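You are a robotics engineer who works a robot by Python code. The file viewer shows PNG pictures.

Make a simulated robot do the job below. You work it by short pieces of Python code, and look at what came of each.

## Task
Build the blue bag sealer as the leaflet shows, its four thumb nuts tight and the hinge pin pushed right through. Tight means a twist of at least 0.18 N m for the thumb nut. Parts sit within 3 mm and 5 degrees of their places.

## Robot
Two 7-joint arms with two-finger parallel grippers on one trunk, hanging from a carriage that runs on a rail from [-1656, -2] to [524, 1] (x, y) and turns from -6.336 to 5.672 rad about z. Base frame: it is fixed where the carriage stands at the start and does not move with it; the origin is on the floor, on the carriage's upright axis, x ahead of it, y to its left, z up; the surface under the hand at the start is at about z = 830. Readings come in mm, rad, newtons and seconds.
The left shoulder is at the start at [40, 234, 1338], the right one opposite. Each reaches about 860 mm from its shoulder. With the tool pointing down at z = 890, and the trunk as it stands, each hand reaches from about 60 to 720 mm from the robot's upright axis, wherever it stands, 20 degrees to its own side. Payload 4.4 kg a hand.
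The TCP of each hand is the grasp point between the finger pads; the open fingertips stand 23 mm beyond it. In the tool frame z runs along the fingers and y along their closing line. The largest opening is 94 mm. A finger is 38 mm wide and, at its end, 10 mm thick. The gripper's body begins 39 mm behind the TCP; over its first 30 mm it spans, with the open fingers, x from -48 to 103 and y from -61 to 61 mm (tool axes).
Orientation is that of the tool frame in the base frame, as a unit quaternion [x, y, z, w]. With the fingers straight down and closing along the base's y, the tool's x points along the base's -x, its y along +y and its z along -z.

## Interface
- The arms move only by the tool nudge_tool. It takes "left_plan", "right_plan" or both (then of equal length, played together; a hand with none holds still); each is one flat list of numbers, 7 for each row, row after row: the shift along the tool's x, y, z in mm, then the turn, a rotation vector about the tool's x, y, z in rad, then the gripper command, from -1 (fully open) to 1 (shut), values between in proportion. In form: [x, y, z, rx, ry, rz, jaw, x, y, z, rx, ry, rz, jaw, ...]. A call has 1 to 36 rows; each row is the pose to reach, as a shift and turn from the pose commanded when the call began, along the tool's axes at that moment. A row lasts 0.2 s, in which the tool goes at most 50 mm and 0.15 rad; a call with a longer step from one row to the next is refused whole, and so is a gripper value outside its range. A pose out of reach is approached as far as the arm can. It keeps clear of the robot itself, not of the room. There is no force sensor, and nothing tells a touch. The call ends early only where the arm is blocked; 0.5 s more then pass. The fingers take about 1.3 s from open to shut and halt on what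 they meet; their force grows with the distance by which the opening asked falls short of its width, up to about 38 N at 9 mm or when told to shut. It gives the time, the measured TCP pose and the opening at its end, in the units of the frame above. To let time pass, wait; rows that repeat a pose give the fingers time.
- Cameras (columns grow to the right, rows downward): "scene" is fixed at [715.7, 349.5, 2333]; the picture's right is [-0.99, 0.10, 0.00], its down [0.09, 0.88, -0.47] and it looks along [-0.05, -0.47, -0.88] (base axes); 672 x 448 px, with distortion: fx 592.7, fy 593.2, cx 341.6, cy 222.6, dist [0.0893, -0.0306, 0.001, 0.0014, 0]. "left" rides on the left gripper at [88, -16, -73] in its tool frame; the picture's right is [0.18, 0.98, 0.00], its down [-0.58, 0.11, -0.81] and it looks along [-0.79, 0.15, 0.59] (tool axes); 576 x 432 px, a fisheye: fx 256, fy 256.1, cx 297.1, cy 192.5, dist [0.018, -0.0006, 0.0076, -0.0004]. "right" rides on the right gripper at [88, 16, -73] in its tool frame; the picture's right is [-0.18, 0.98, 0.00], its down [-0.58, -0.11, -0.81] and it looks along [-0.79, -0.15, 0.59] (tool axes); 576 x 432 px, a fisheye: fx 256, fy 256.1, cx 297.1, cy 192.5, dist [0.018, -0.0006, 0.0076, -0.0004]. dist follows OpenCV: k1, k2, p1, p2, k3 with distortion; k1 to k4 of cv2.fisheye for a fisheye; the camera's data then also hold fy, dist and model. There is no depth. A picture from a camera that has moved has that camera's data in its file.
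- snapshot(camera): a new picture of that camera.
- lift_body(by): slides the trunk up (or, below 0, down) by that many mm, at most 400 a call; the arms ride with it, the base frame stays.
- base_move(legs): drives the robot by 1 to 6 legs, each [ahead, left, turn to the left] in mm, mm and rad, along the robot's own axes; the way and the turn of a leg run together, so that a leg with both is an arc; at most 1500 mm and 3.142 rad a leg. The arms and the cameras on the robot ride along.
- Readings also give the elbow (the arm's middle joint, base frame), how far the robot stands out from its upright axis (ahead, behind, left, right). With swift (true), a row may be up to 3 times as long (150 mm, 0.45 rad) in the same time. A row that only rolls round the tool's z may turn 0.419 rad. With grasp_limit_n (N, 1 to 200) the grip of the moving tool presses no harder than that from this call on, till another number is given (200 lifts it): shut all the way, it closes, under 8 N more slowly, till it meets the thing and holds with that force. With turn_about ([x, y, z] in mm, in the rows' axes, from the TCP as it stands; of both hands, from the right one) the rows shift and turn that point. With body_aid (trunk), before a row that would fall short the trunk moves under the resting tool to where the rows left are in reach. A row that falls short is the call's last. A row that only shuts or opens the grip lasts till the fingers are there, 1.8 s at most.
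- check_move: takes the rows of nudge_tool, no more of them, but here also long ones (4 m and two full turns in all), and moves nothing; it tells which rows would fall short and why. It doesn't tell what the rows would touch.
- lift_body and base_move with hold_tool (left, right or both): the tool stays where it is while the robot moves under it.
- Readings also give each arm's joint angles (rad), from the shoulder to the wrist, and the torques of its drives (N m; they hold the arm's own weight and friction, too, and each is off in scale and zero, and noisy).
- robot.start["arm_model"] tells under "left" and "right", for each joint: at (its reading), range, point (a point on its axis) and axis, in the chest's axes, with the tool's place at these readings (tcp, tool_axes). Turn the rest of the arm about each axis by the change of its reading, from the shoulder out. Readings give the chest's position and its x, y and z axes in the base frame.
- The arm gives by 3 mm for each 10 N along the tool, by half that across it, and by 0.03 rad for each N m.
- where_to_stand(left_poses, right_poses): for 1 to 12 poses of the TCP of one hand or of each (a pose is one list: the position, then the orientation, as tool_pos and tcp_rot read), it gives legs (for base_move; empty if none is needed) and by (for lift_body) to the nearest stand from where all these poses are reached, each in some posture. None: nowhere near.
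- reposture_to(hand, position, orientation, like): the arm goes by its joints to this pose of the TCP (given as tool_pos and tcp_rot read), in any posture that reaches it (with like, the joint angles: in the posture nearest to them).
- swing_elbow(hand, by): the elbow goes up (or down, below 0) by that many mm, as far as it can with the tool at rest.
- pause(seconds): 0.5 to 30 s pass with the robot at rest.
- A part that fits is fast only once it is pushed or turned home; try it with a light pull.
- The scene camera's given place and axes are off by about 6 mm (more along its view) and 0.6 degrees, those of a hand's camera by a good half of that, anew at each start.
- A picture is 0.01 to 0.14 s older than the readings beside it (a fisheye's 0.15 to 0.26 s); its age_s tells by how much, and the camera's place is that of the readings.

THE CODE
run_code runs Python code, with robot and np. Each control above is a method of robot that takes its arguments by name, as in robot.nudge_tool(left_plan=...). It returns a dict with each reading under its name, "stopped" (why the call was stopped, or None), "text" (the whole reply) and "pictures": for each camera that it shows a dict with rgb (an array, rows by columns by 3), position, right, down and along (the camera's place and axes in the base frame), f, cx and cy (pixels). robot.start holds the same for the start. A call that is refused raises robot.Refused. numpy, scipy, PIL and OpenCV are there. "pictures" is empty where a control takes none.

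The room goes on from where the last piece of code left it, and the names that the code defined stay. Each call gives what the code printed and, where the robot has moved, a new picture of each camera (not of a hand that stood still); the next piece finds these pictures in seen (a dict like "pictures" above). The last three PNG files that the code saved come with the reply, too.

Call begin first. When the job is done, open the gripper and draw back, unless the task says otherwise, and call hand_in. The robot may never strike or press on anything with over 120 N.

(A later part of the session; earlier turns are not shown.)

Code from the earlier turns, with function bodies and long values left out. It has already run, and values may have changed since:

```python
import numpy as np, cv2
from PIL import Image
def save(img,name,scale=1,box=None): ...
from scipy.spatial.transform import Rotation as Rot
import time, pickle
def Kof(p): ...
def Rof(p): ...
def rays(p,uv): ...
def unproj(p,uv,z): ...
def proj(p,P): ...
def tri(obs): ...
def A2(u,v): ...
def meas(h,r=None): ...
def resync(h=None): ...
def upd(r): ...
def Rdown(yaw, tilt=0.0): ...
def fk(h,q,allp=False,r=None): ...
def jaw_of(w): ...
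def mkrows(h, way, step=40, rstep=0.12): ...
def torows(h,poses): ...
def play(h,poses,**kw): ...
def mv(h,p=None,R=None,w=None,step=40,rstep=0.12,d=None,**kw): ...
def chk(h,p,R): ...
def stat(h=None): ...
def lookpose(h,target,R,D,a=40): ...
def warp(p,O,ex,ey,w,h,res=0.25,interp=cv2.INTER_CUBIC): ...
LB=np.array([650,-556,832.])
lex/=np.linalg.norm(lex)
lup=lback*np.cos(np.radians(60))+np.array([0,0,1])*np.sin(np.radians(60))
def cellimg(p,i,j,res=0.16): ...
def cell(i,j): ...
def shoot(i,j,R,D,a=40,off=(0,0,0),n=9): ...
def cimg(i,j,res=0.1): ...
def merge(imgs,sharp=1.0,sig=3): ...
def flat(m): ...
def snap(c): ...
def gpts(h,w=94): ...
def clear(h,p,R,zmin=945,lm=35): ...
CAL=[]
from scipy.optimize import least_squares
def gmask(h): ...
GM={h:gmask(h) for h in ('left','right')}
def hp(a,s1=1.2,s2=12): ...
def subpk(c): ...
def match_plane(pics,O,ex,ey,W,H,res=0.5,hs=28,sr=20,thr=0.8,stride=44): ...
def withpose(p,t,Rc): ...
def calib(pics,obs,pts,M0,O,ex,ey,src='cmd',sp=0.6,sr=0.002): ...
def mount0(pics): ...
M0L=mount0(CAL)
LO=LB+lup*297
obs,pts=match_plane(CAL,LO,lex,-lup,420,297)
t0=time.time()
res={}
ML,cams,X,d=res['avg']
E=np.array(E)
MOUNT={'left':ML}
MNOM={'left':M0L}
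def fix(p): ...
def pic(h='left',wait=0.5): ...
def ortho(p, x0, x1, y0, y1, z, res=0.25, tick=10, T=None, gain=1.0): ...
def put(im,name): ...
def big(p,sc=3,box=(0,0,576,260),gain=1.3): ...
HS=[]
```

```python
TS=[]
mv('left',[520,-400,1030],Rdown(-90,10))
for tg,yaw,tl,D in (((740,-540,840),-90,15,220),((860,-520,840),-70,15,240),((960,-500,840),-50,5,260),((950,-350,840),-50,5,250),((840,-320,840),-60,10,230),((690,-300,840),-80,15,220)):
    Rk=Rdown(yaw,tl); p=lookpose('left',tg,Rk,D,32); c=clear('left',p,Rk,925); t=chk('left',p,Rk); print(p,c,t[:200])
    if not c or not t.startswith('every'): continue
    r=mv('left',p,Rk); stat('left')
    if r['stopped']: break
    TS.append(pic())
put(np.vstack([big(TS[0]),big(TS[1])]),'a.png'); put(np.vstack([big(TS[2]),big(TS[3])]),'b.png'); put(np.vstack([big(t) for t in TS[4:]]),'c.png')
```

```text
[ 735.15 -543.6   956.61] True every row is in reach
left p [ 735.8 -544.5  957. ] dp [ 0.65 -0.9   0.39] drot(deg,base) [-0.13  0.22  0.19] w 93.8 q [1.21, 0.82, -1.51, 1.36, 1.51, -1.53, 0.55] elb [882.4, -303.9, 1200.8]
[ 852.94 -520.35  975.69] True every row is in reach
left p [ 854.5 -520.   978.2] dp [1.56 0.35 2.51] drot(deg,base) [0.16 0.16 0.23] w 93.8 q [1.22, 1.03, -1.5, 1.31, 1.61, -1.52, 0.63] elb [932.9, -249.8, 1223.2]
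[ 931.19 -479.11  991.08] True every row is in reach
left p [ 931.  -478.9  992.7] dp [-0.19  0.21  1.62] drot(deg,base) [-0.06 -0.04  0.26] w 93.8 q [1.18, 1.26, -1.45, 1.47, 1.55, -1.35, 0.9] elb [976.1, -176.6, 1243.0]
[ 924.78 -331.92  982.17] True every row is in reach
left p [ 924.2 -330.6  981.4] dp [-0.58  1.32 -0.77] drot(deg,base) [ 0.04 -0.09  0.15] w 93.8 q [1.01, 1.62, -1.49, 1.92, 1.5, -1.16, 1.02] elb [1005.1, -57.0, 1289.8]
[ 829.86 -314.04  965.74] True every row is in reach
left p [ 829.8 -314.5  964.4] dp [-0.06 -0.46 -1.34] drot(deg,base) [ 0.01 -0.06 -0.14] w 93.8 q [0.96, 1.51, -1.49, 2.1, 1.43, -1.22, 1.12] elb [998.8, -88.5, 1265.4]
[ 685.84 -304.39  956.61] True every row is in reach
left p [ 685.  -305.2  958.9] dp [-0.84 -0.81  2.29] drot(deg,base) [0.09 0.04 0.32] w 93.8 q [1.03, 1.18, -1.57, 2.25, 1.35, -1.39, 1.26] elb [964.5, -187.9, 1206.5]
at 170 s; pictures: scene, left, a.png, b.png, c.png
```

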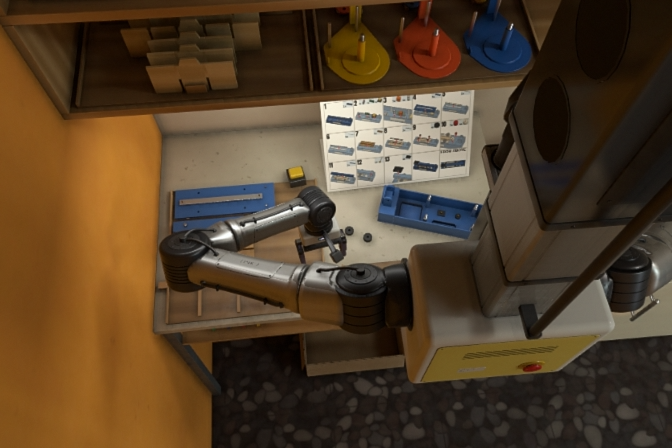

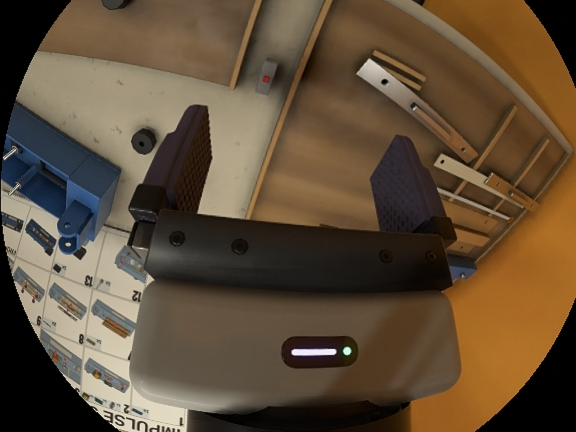

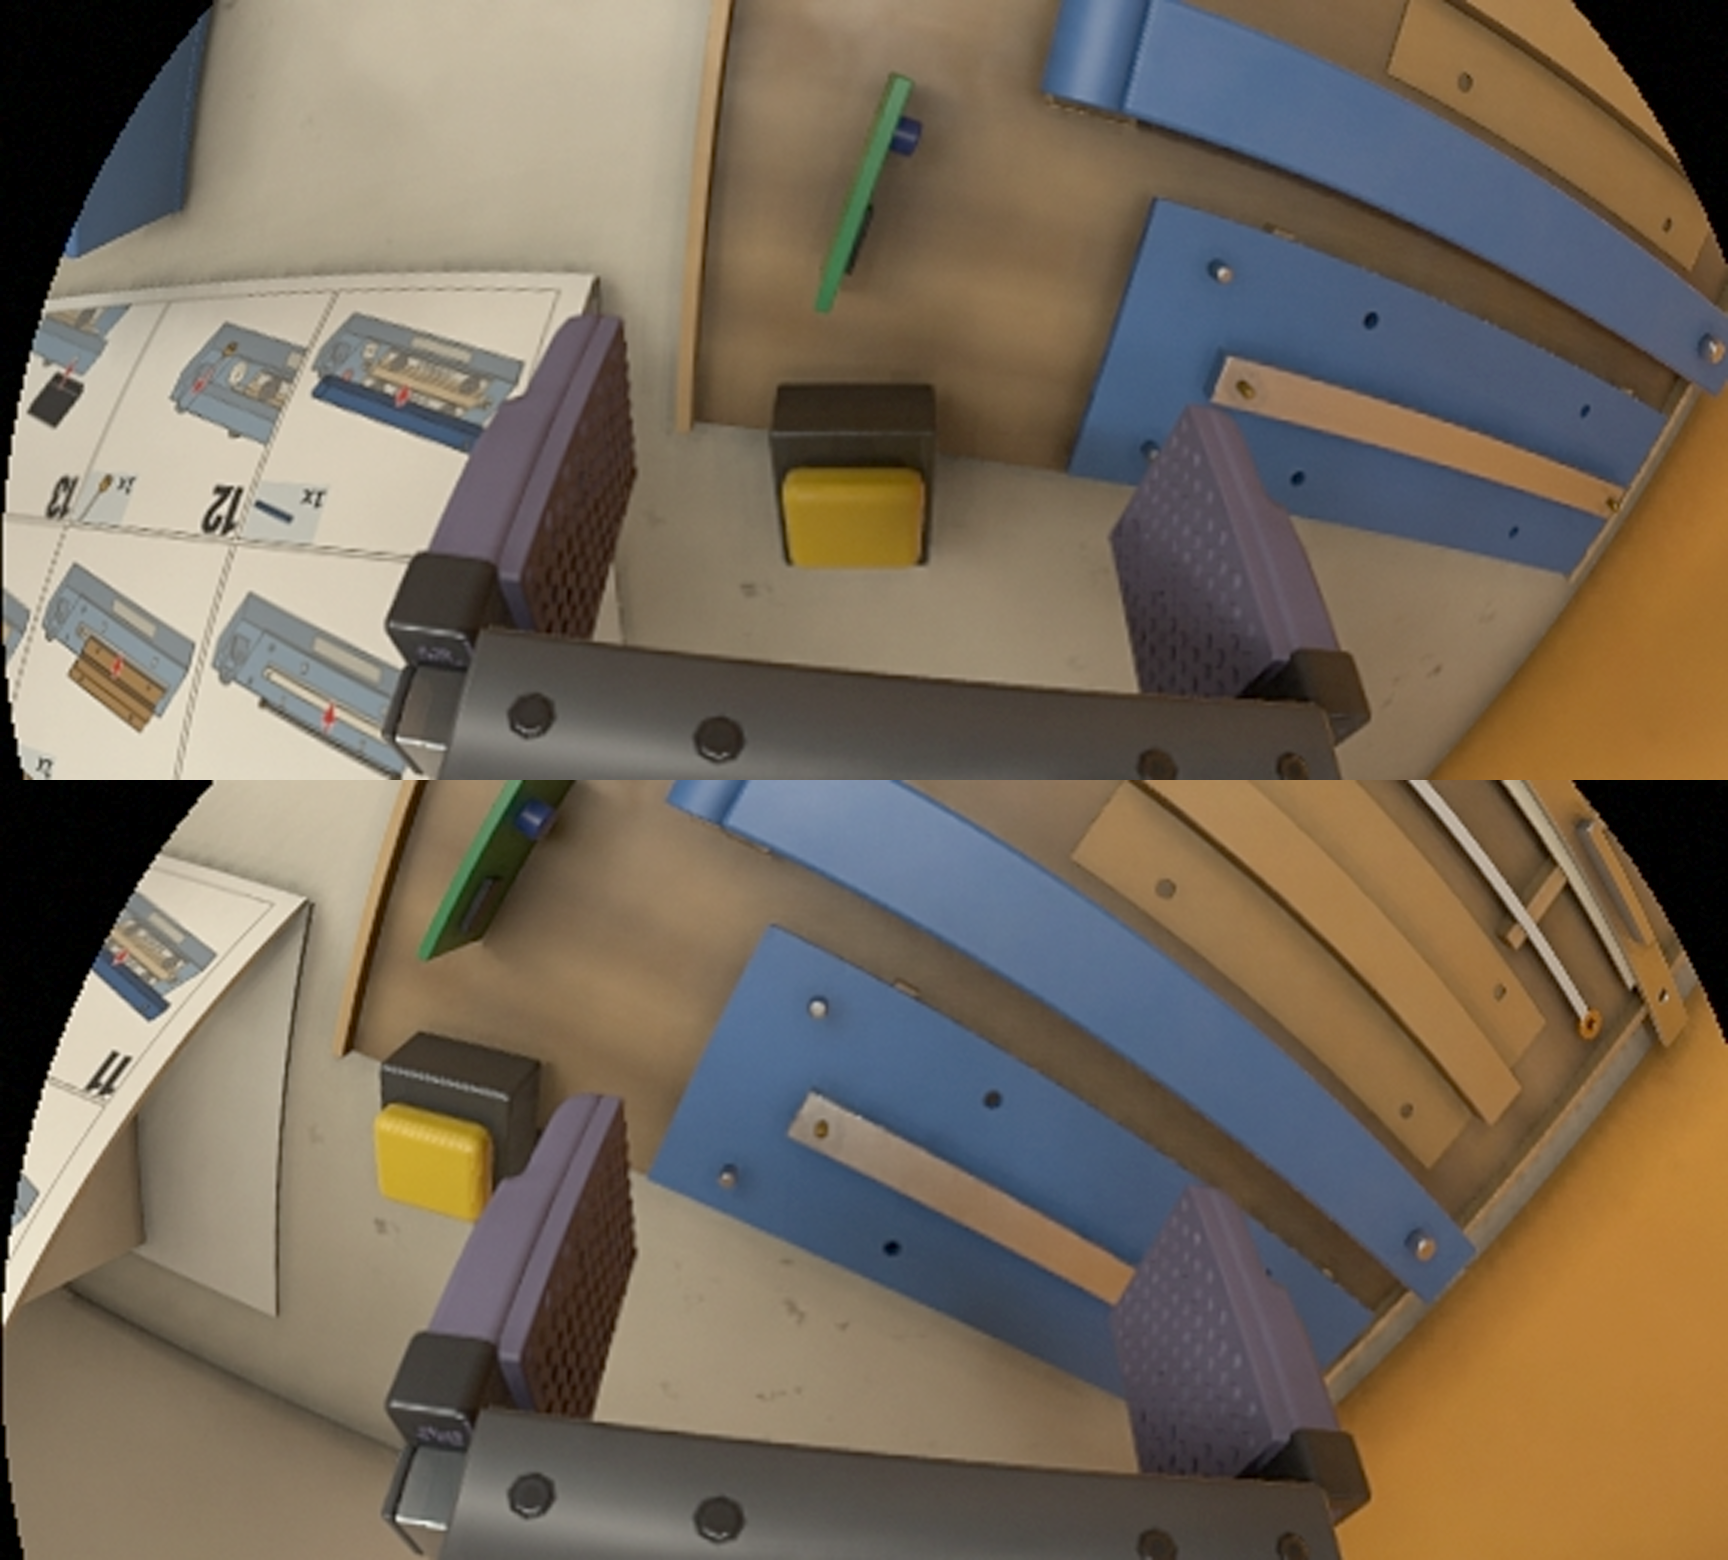

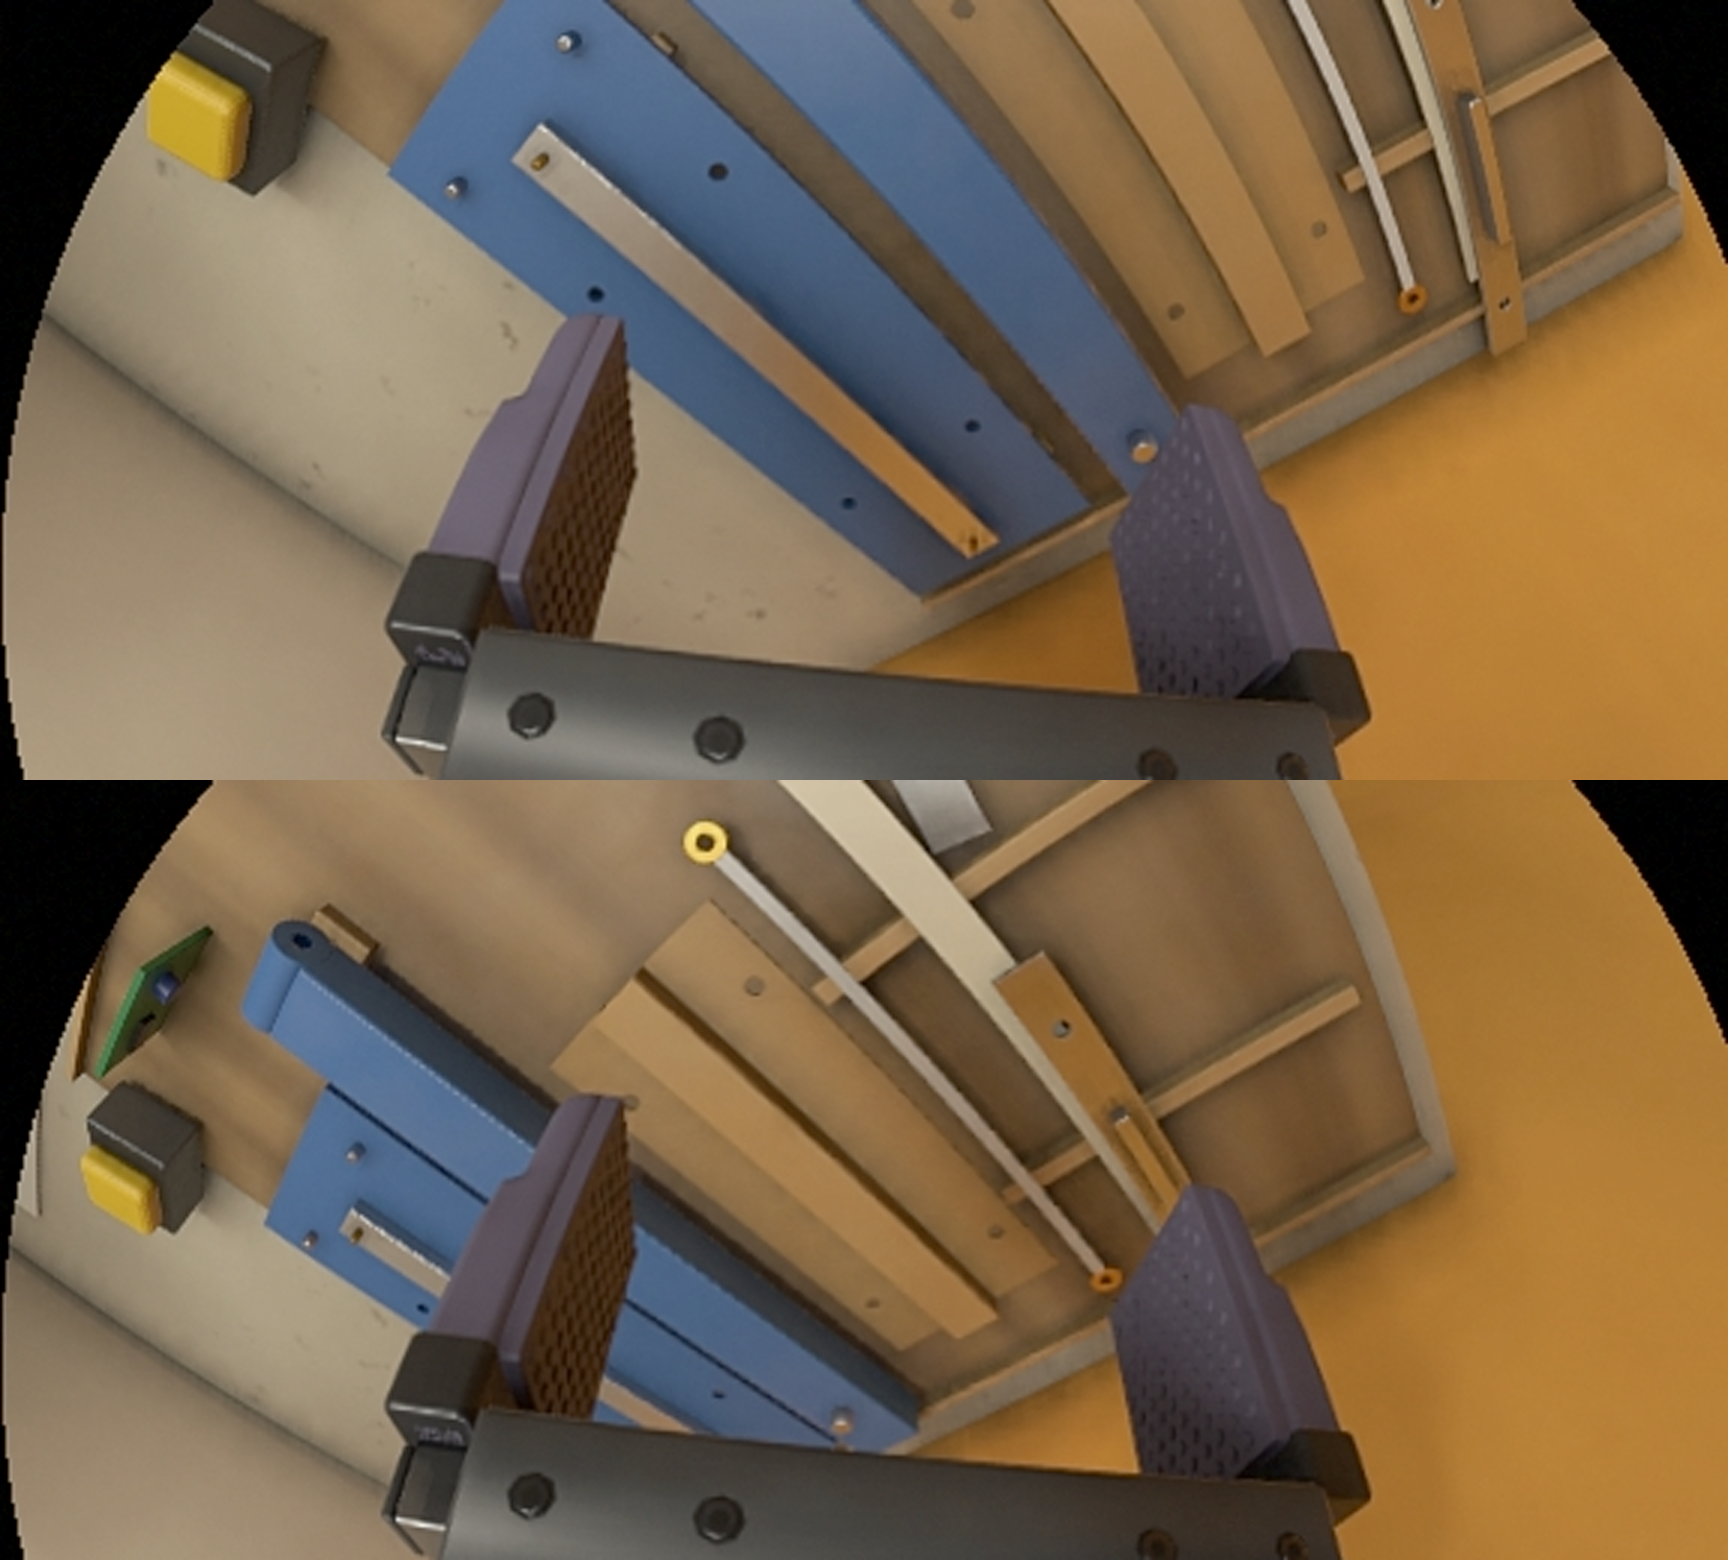

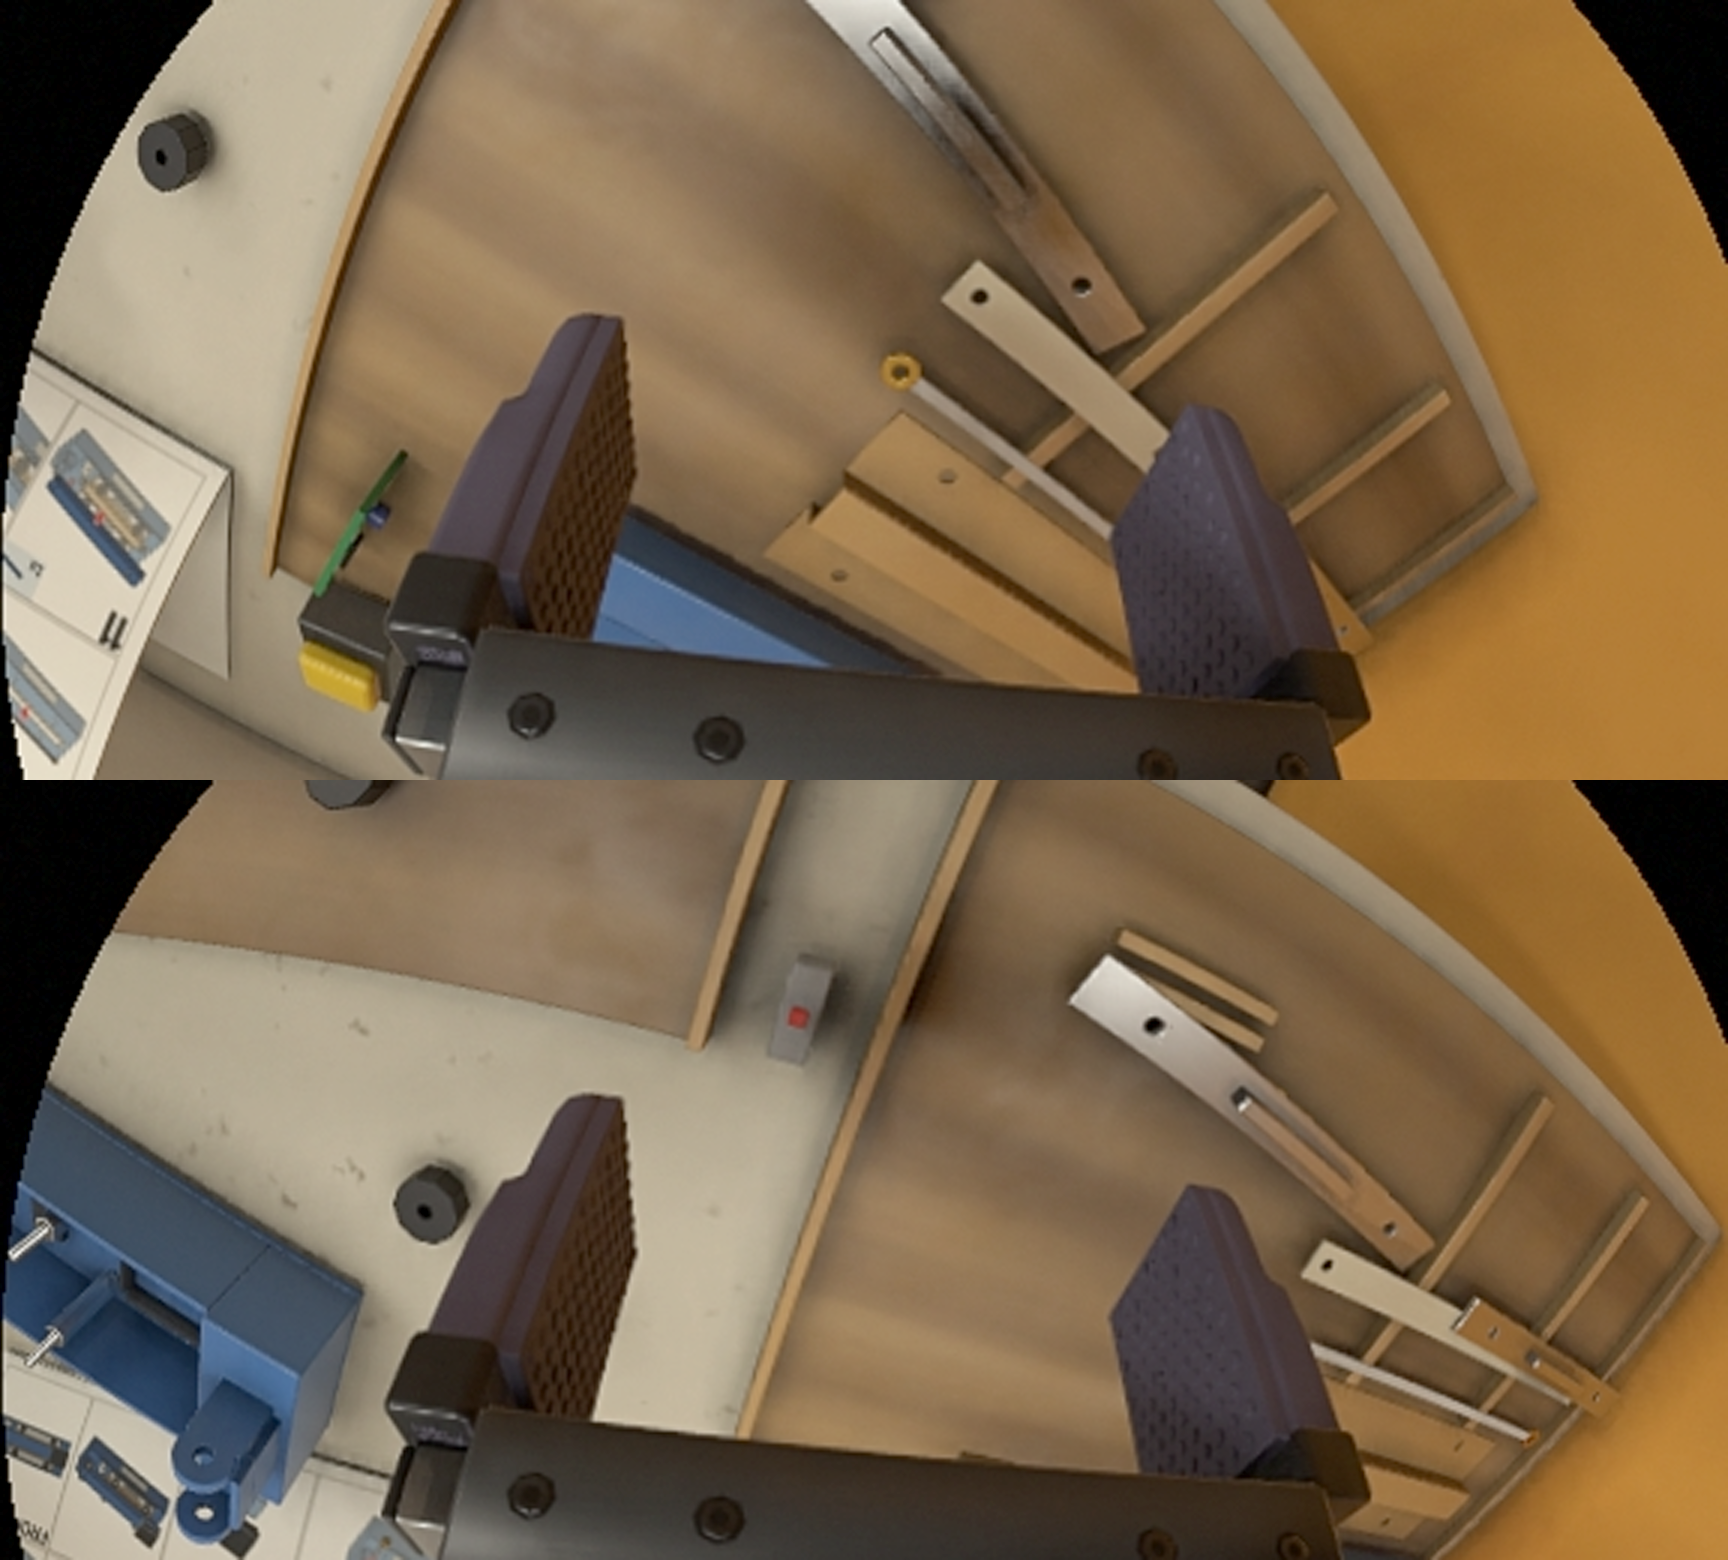

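```python
SS=[]
for tg,yaw,tl,D in (((570,-250,840),-100,15,220),((420,-240,840),-130,15,220),((280,-250,840),-150,10,220)):
    Rk=Rdown(yaw,tl); p=lookpose('left',tg,Rk,D,32); c=clear('left',p,Rk,915); t=chk('left',p,Rk); print(p,c,t[:300])
    if not c or not t.startswith('every'): continue
    r=mv('left',p,Rk); stat('left')
    if r['stopped']: break
    SS.append(pic())
for k,n in zip(SS,'abc'): put(big(k),n+'.png')
```

```text
[ 564.59 -252.7   956.61] True every row is in reach
left p [ 564.  -252.6  956.9] dp [-0.59  0.1   0.29] drot(deg,base) [-0.11 -0.38 -0.11] w 93.8 q [1.02, 0.82, -1.66, 2.39, 1.21, -1.56, 1.42] elb [881.3, -279.0, 1151.4]
[ 413.97 -239.64  956.61] True every row is in reach
left p [ 413.1 -237.6  954.7] dp [-0.87  2.04 -1.91] drot(deg,base) [ 0.02 -0.09  0.02] w 93.8 q [1.07, 0.28, -1.73, 2.18, 1.25, -1.7, 1.26] elb [697.1, -364.4, 1115.0]
[ 283.27 -242.51  956.48] True every row is in reach
left p [ 282.3 -239.4  955.8] dp [-0.97  3.11 -0.68] drot(deg,base) [-0.02 -0.09 -0.23] w 93.8 q [1.09, -0.09, -1.75, 1.88, 1.22, -1.7, 0.97] elb [565.1, -367.6, 1123.2]
at 176 s; pictures: scene, left, a.png, b.png, c.png
```

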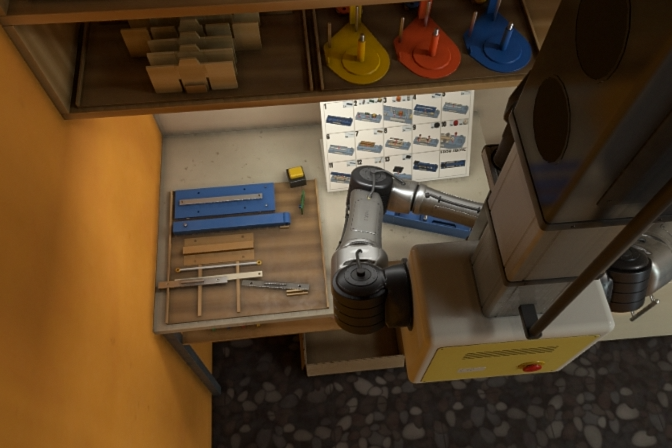

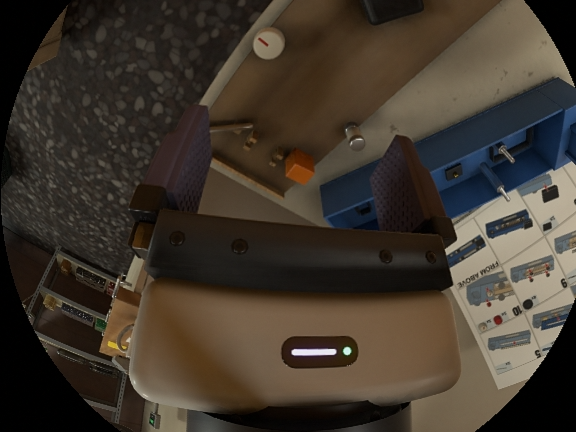

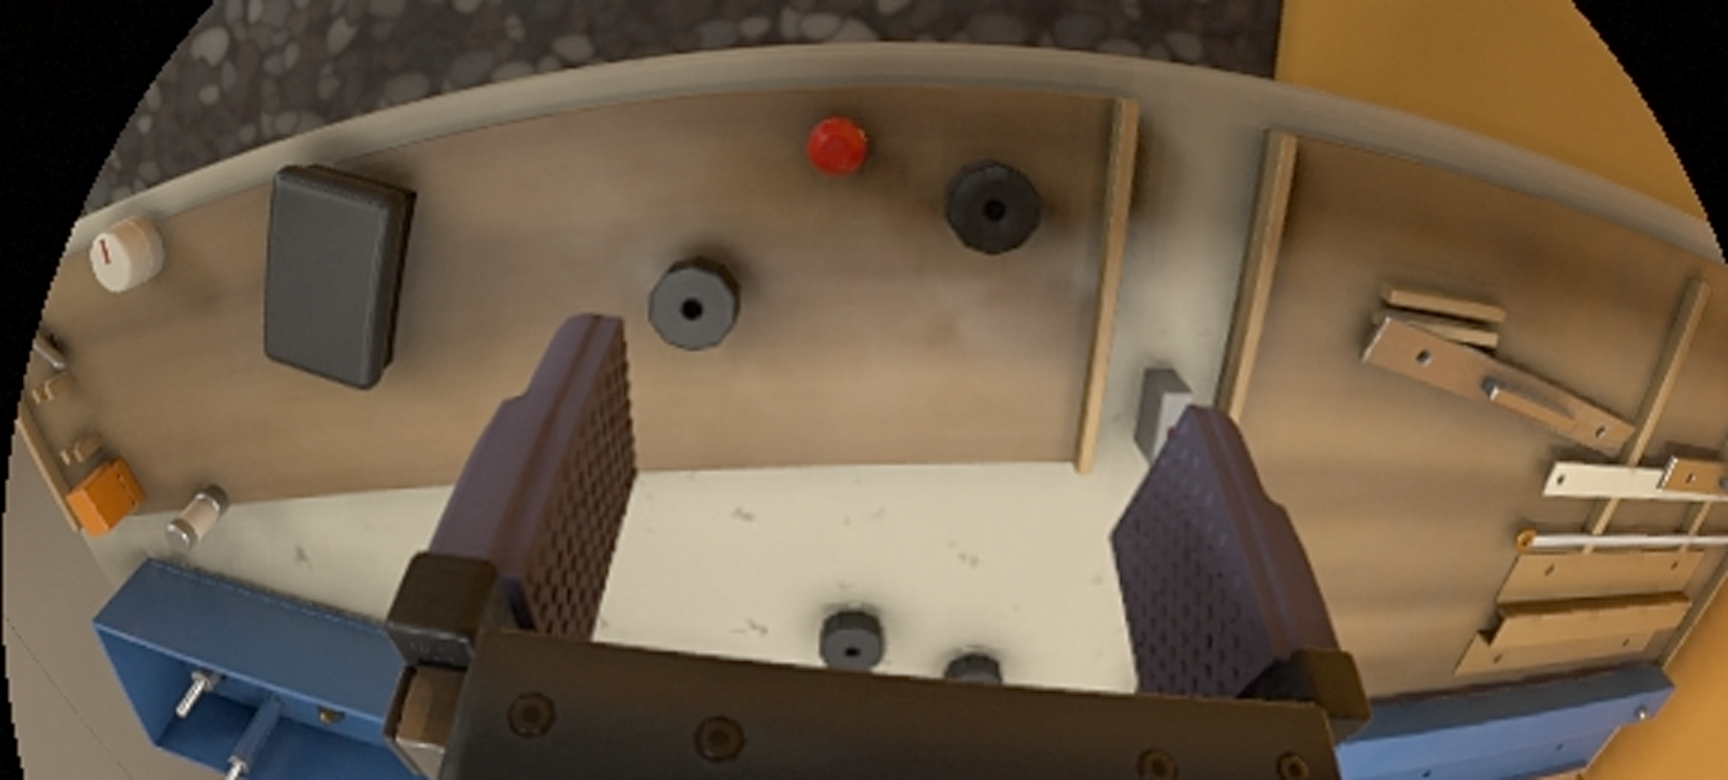

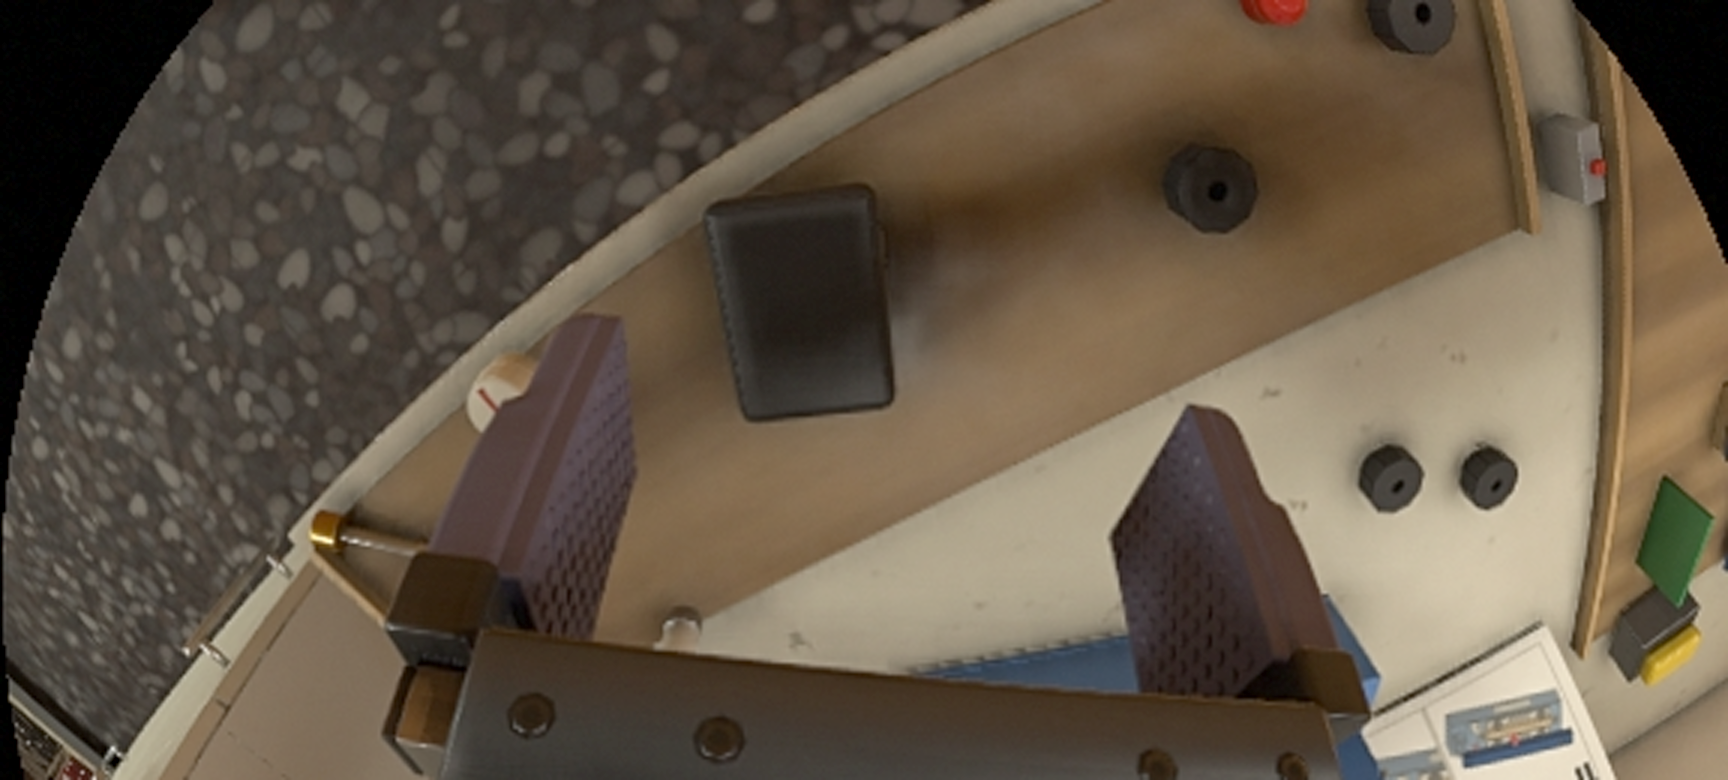

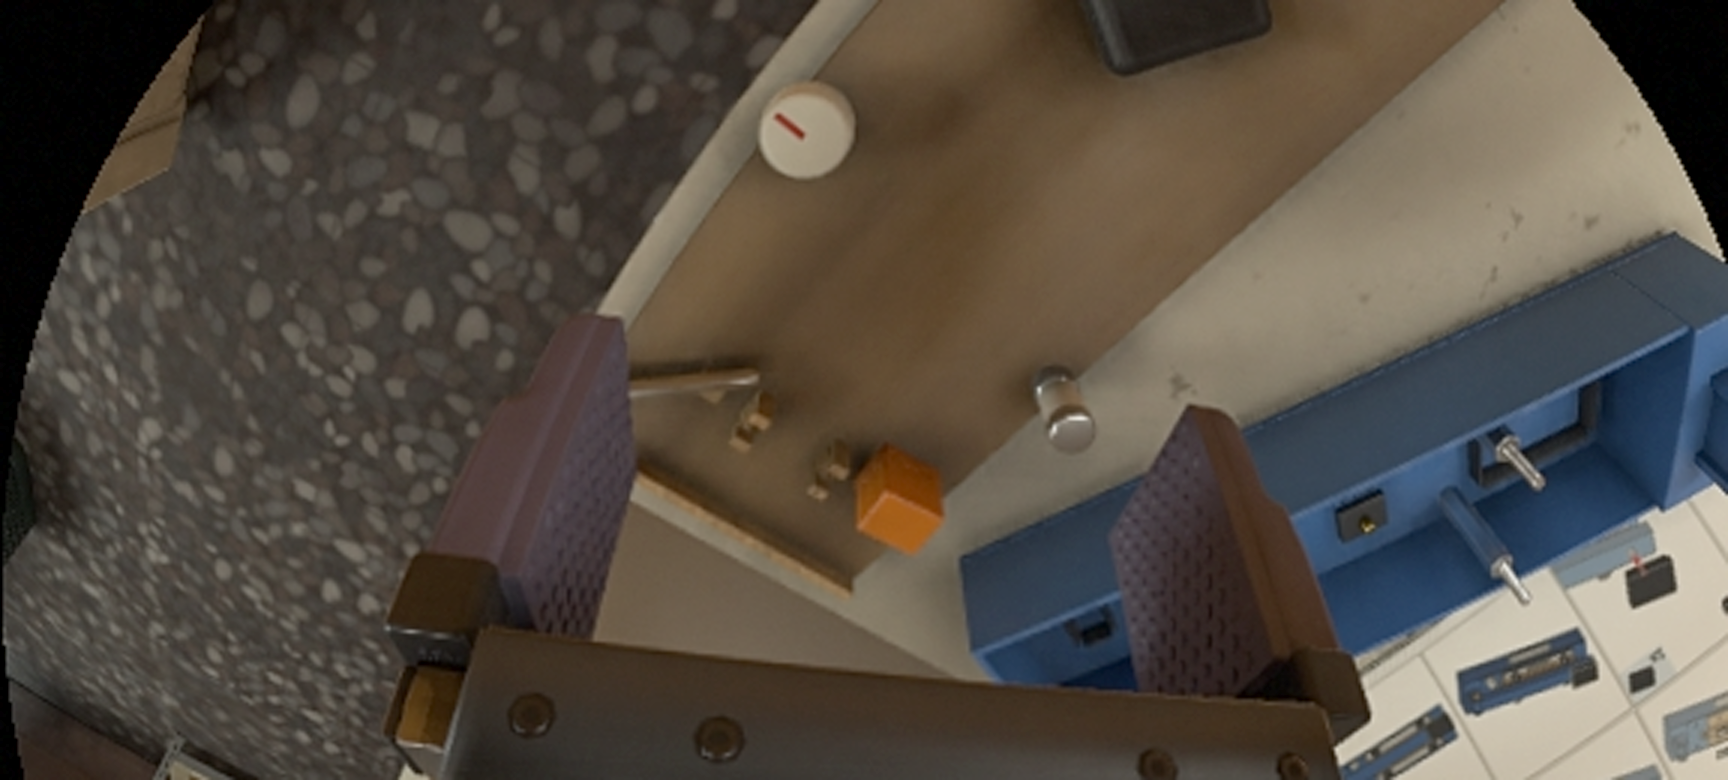

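```python
def U(u,v,sc=3,o=(0,0)): return ((u+.5)/sc-.5+o[0],(v+.5)/sc-.5+o[1])
def T3(*a):
    X,e=tri([(p,U(*uv)) for p,uv in a]); return X,max(np.abs(np.array(e)).max(),0)
h0,h1,h2,h3=HS
K={}
K['t1']=T3((h0,(724,140)),(h1,(1005,272)))
K['t2']=T3((h0,(899,224)),(h1,(1153,370)))
K['t3']=T3((h0,(820,367)),(h1,(1073,490)))
K['t4']=T3((h0,(648,290)),(h1,(924,414)))
K['rp']=T3((h0,(498,197)),(h1,(776,312)),(h2,(1032,418)))
K['fp']=T3((h0,(378,151)),(h1,(636,249)),(h2,(898,377)))
K['hb1']=T3((h0,(1134,277)),(h1,(1361,440)),(h2,(1517,466)))
K['hb2']=T3((h0,(1000,192)),(h1,(1272,372)),(h2,(1455,424)))
K['c1']=T3((h2,(583,90)),(h3,(105*3+1,68*3+1)))
K['c2']=T3((h1,(275,232)),(h3,(129*3+1,143*3+1)))
K['s1']=T3((h0,(645,80)),(h1,(1019,256)),(h2,(1281,389)))
K['s2']=T3((h0,(543,318)),(h1,(890,477)))
K['s3']=T3((h0,(168,165)),(h1,(425,264)),(h2,(744,452)))
K['s4']=T3((h1,(519,21)),(h2,(817,205)))
K['p1']=T3((h0,(432,38)),(h1,(704,138)),(h2,(948,258)))
K['p3']=T3((h0,(600,129)),(h1,(884,251)),(h2,(1124,352)))
K['m1']=T3((h1,(461,61)),(h2,(674,200)))
K['m3']=T3((h1,(470,176)),(h2,(704,318)))
K['speck']=T3((h0,(985,140)),(h1,(1218,288)),(h2,(1386,329)))
K['speck2']=T3((h0,(1325,95)),(h1,(1344,121)),(h2,(1484,160)))
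K['lug']=T3((h0,(1110,372)),(h2,(1541,576)))
ex=(K['s1'][0]-K['s4'][0]+K['s2'][0]-K['s3'][0]); yaw=np.degrees(np.arctan2(ex[1],ex[0])); print(yaw)
def Rz(d): return Rot.from_rotvec([0,0,np.radians(d)]).as_matrix()
o=np.mean([K[k][0] for k in('s1','s2','s3','s4')],0); o[2]=830; print(o)
for k,(X,e) in K.items(): print(k,X,Rz(yaw).T@(X-o),e)
put(np.vstack([ortho(h1,-130,210,-60,60,8,0.2,T=(o,Rz(yaw)),gain=1.5),ortho(h0,-130,210,-60,60,44,0.2,T=(o,Rz(yaw)),gain=1.5)]),'a.png')
```

```text
-18.699278003519325
[ 322.55 -420.68  830.  ]
t1 [ 405.21 -421.01  838.03] [78.4  26.19  8.03] 0.5
t2 [ 460.5  -440.18  843.7 ] [136.92  25.75  13.7 ] 0.6
t3 [ 444.22 -487.41  843.19] [136.64 -24.2   13.19] 0.1
t4 [ 388.18 -469.57  843.17] [ 77.84 -25.27  13.17] 0.1
rp [ 337.33 -443.68  845.28] [ 21.37 -17.05  15.28] 0.4
fp [ 293.09 -428.94  846.41] [-25.26 -17.27  16.41] 0.5
hb1 [ 520.98 -439.3   882.17] [193.92  45.97  52.17] 0.6
hb2 [ 481.01 -426.    880.75] [151.8   45.76  50.75] 0.9
c1 [ 214.98 -338.76  880.64] [-128.15   43.1    50.64] 1.3
c2 [ 192.6  -422.17  887.7 ] [-122.61  -43.08   57.7 ] 0.7
s1 [ 393.84 -412.11  898.15] [64.78 30.97 68.15] 0.5
s2 [ 374.09 -470.82  898.47] [ 64.89 -30.97  68.47] 1.5
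s3 [ 251.1  -429.54  898.81] [-64.84 -31.3   68.81] 1.0
s4 [ 271.17 -370.25  899.02] [-64.84  31.3   69.02] 0.7
p1 [ 308.23 -392.88  842.69] [-22.48  21.74  12.69] 1.0
p3 [ 367.18 -421.11  841.91] [42.42 13.9  11.91] 0.5
m1 [ 226.2  -371.87  838.92] [-106.91   15.34    8.92] 0.1
m3 [ 232.85 -409.46  838.93] [-88.57 -18.14   8.93] 0.4
speck [ 483.79 -408.38  827.54] [148.78  63.34  -2.46] 0.4
speck2 [ 630.48 -316.84  714.9 ] [ 258.38  197.07 -115.1 ] 20.7
lug [ 503.76 -459.4   923.84] [184.06  21.42  93.84] 0.7
at 176 s; pictures: a.png
```

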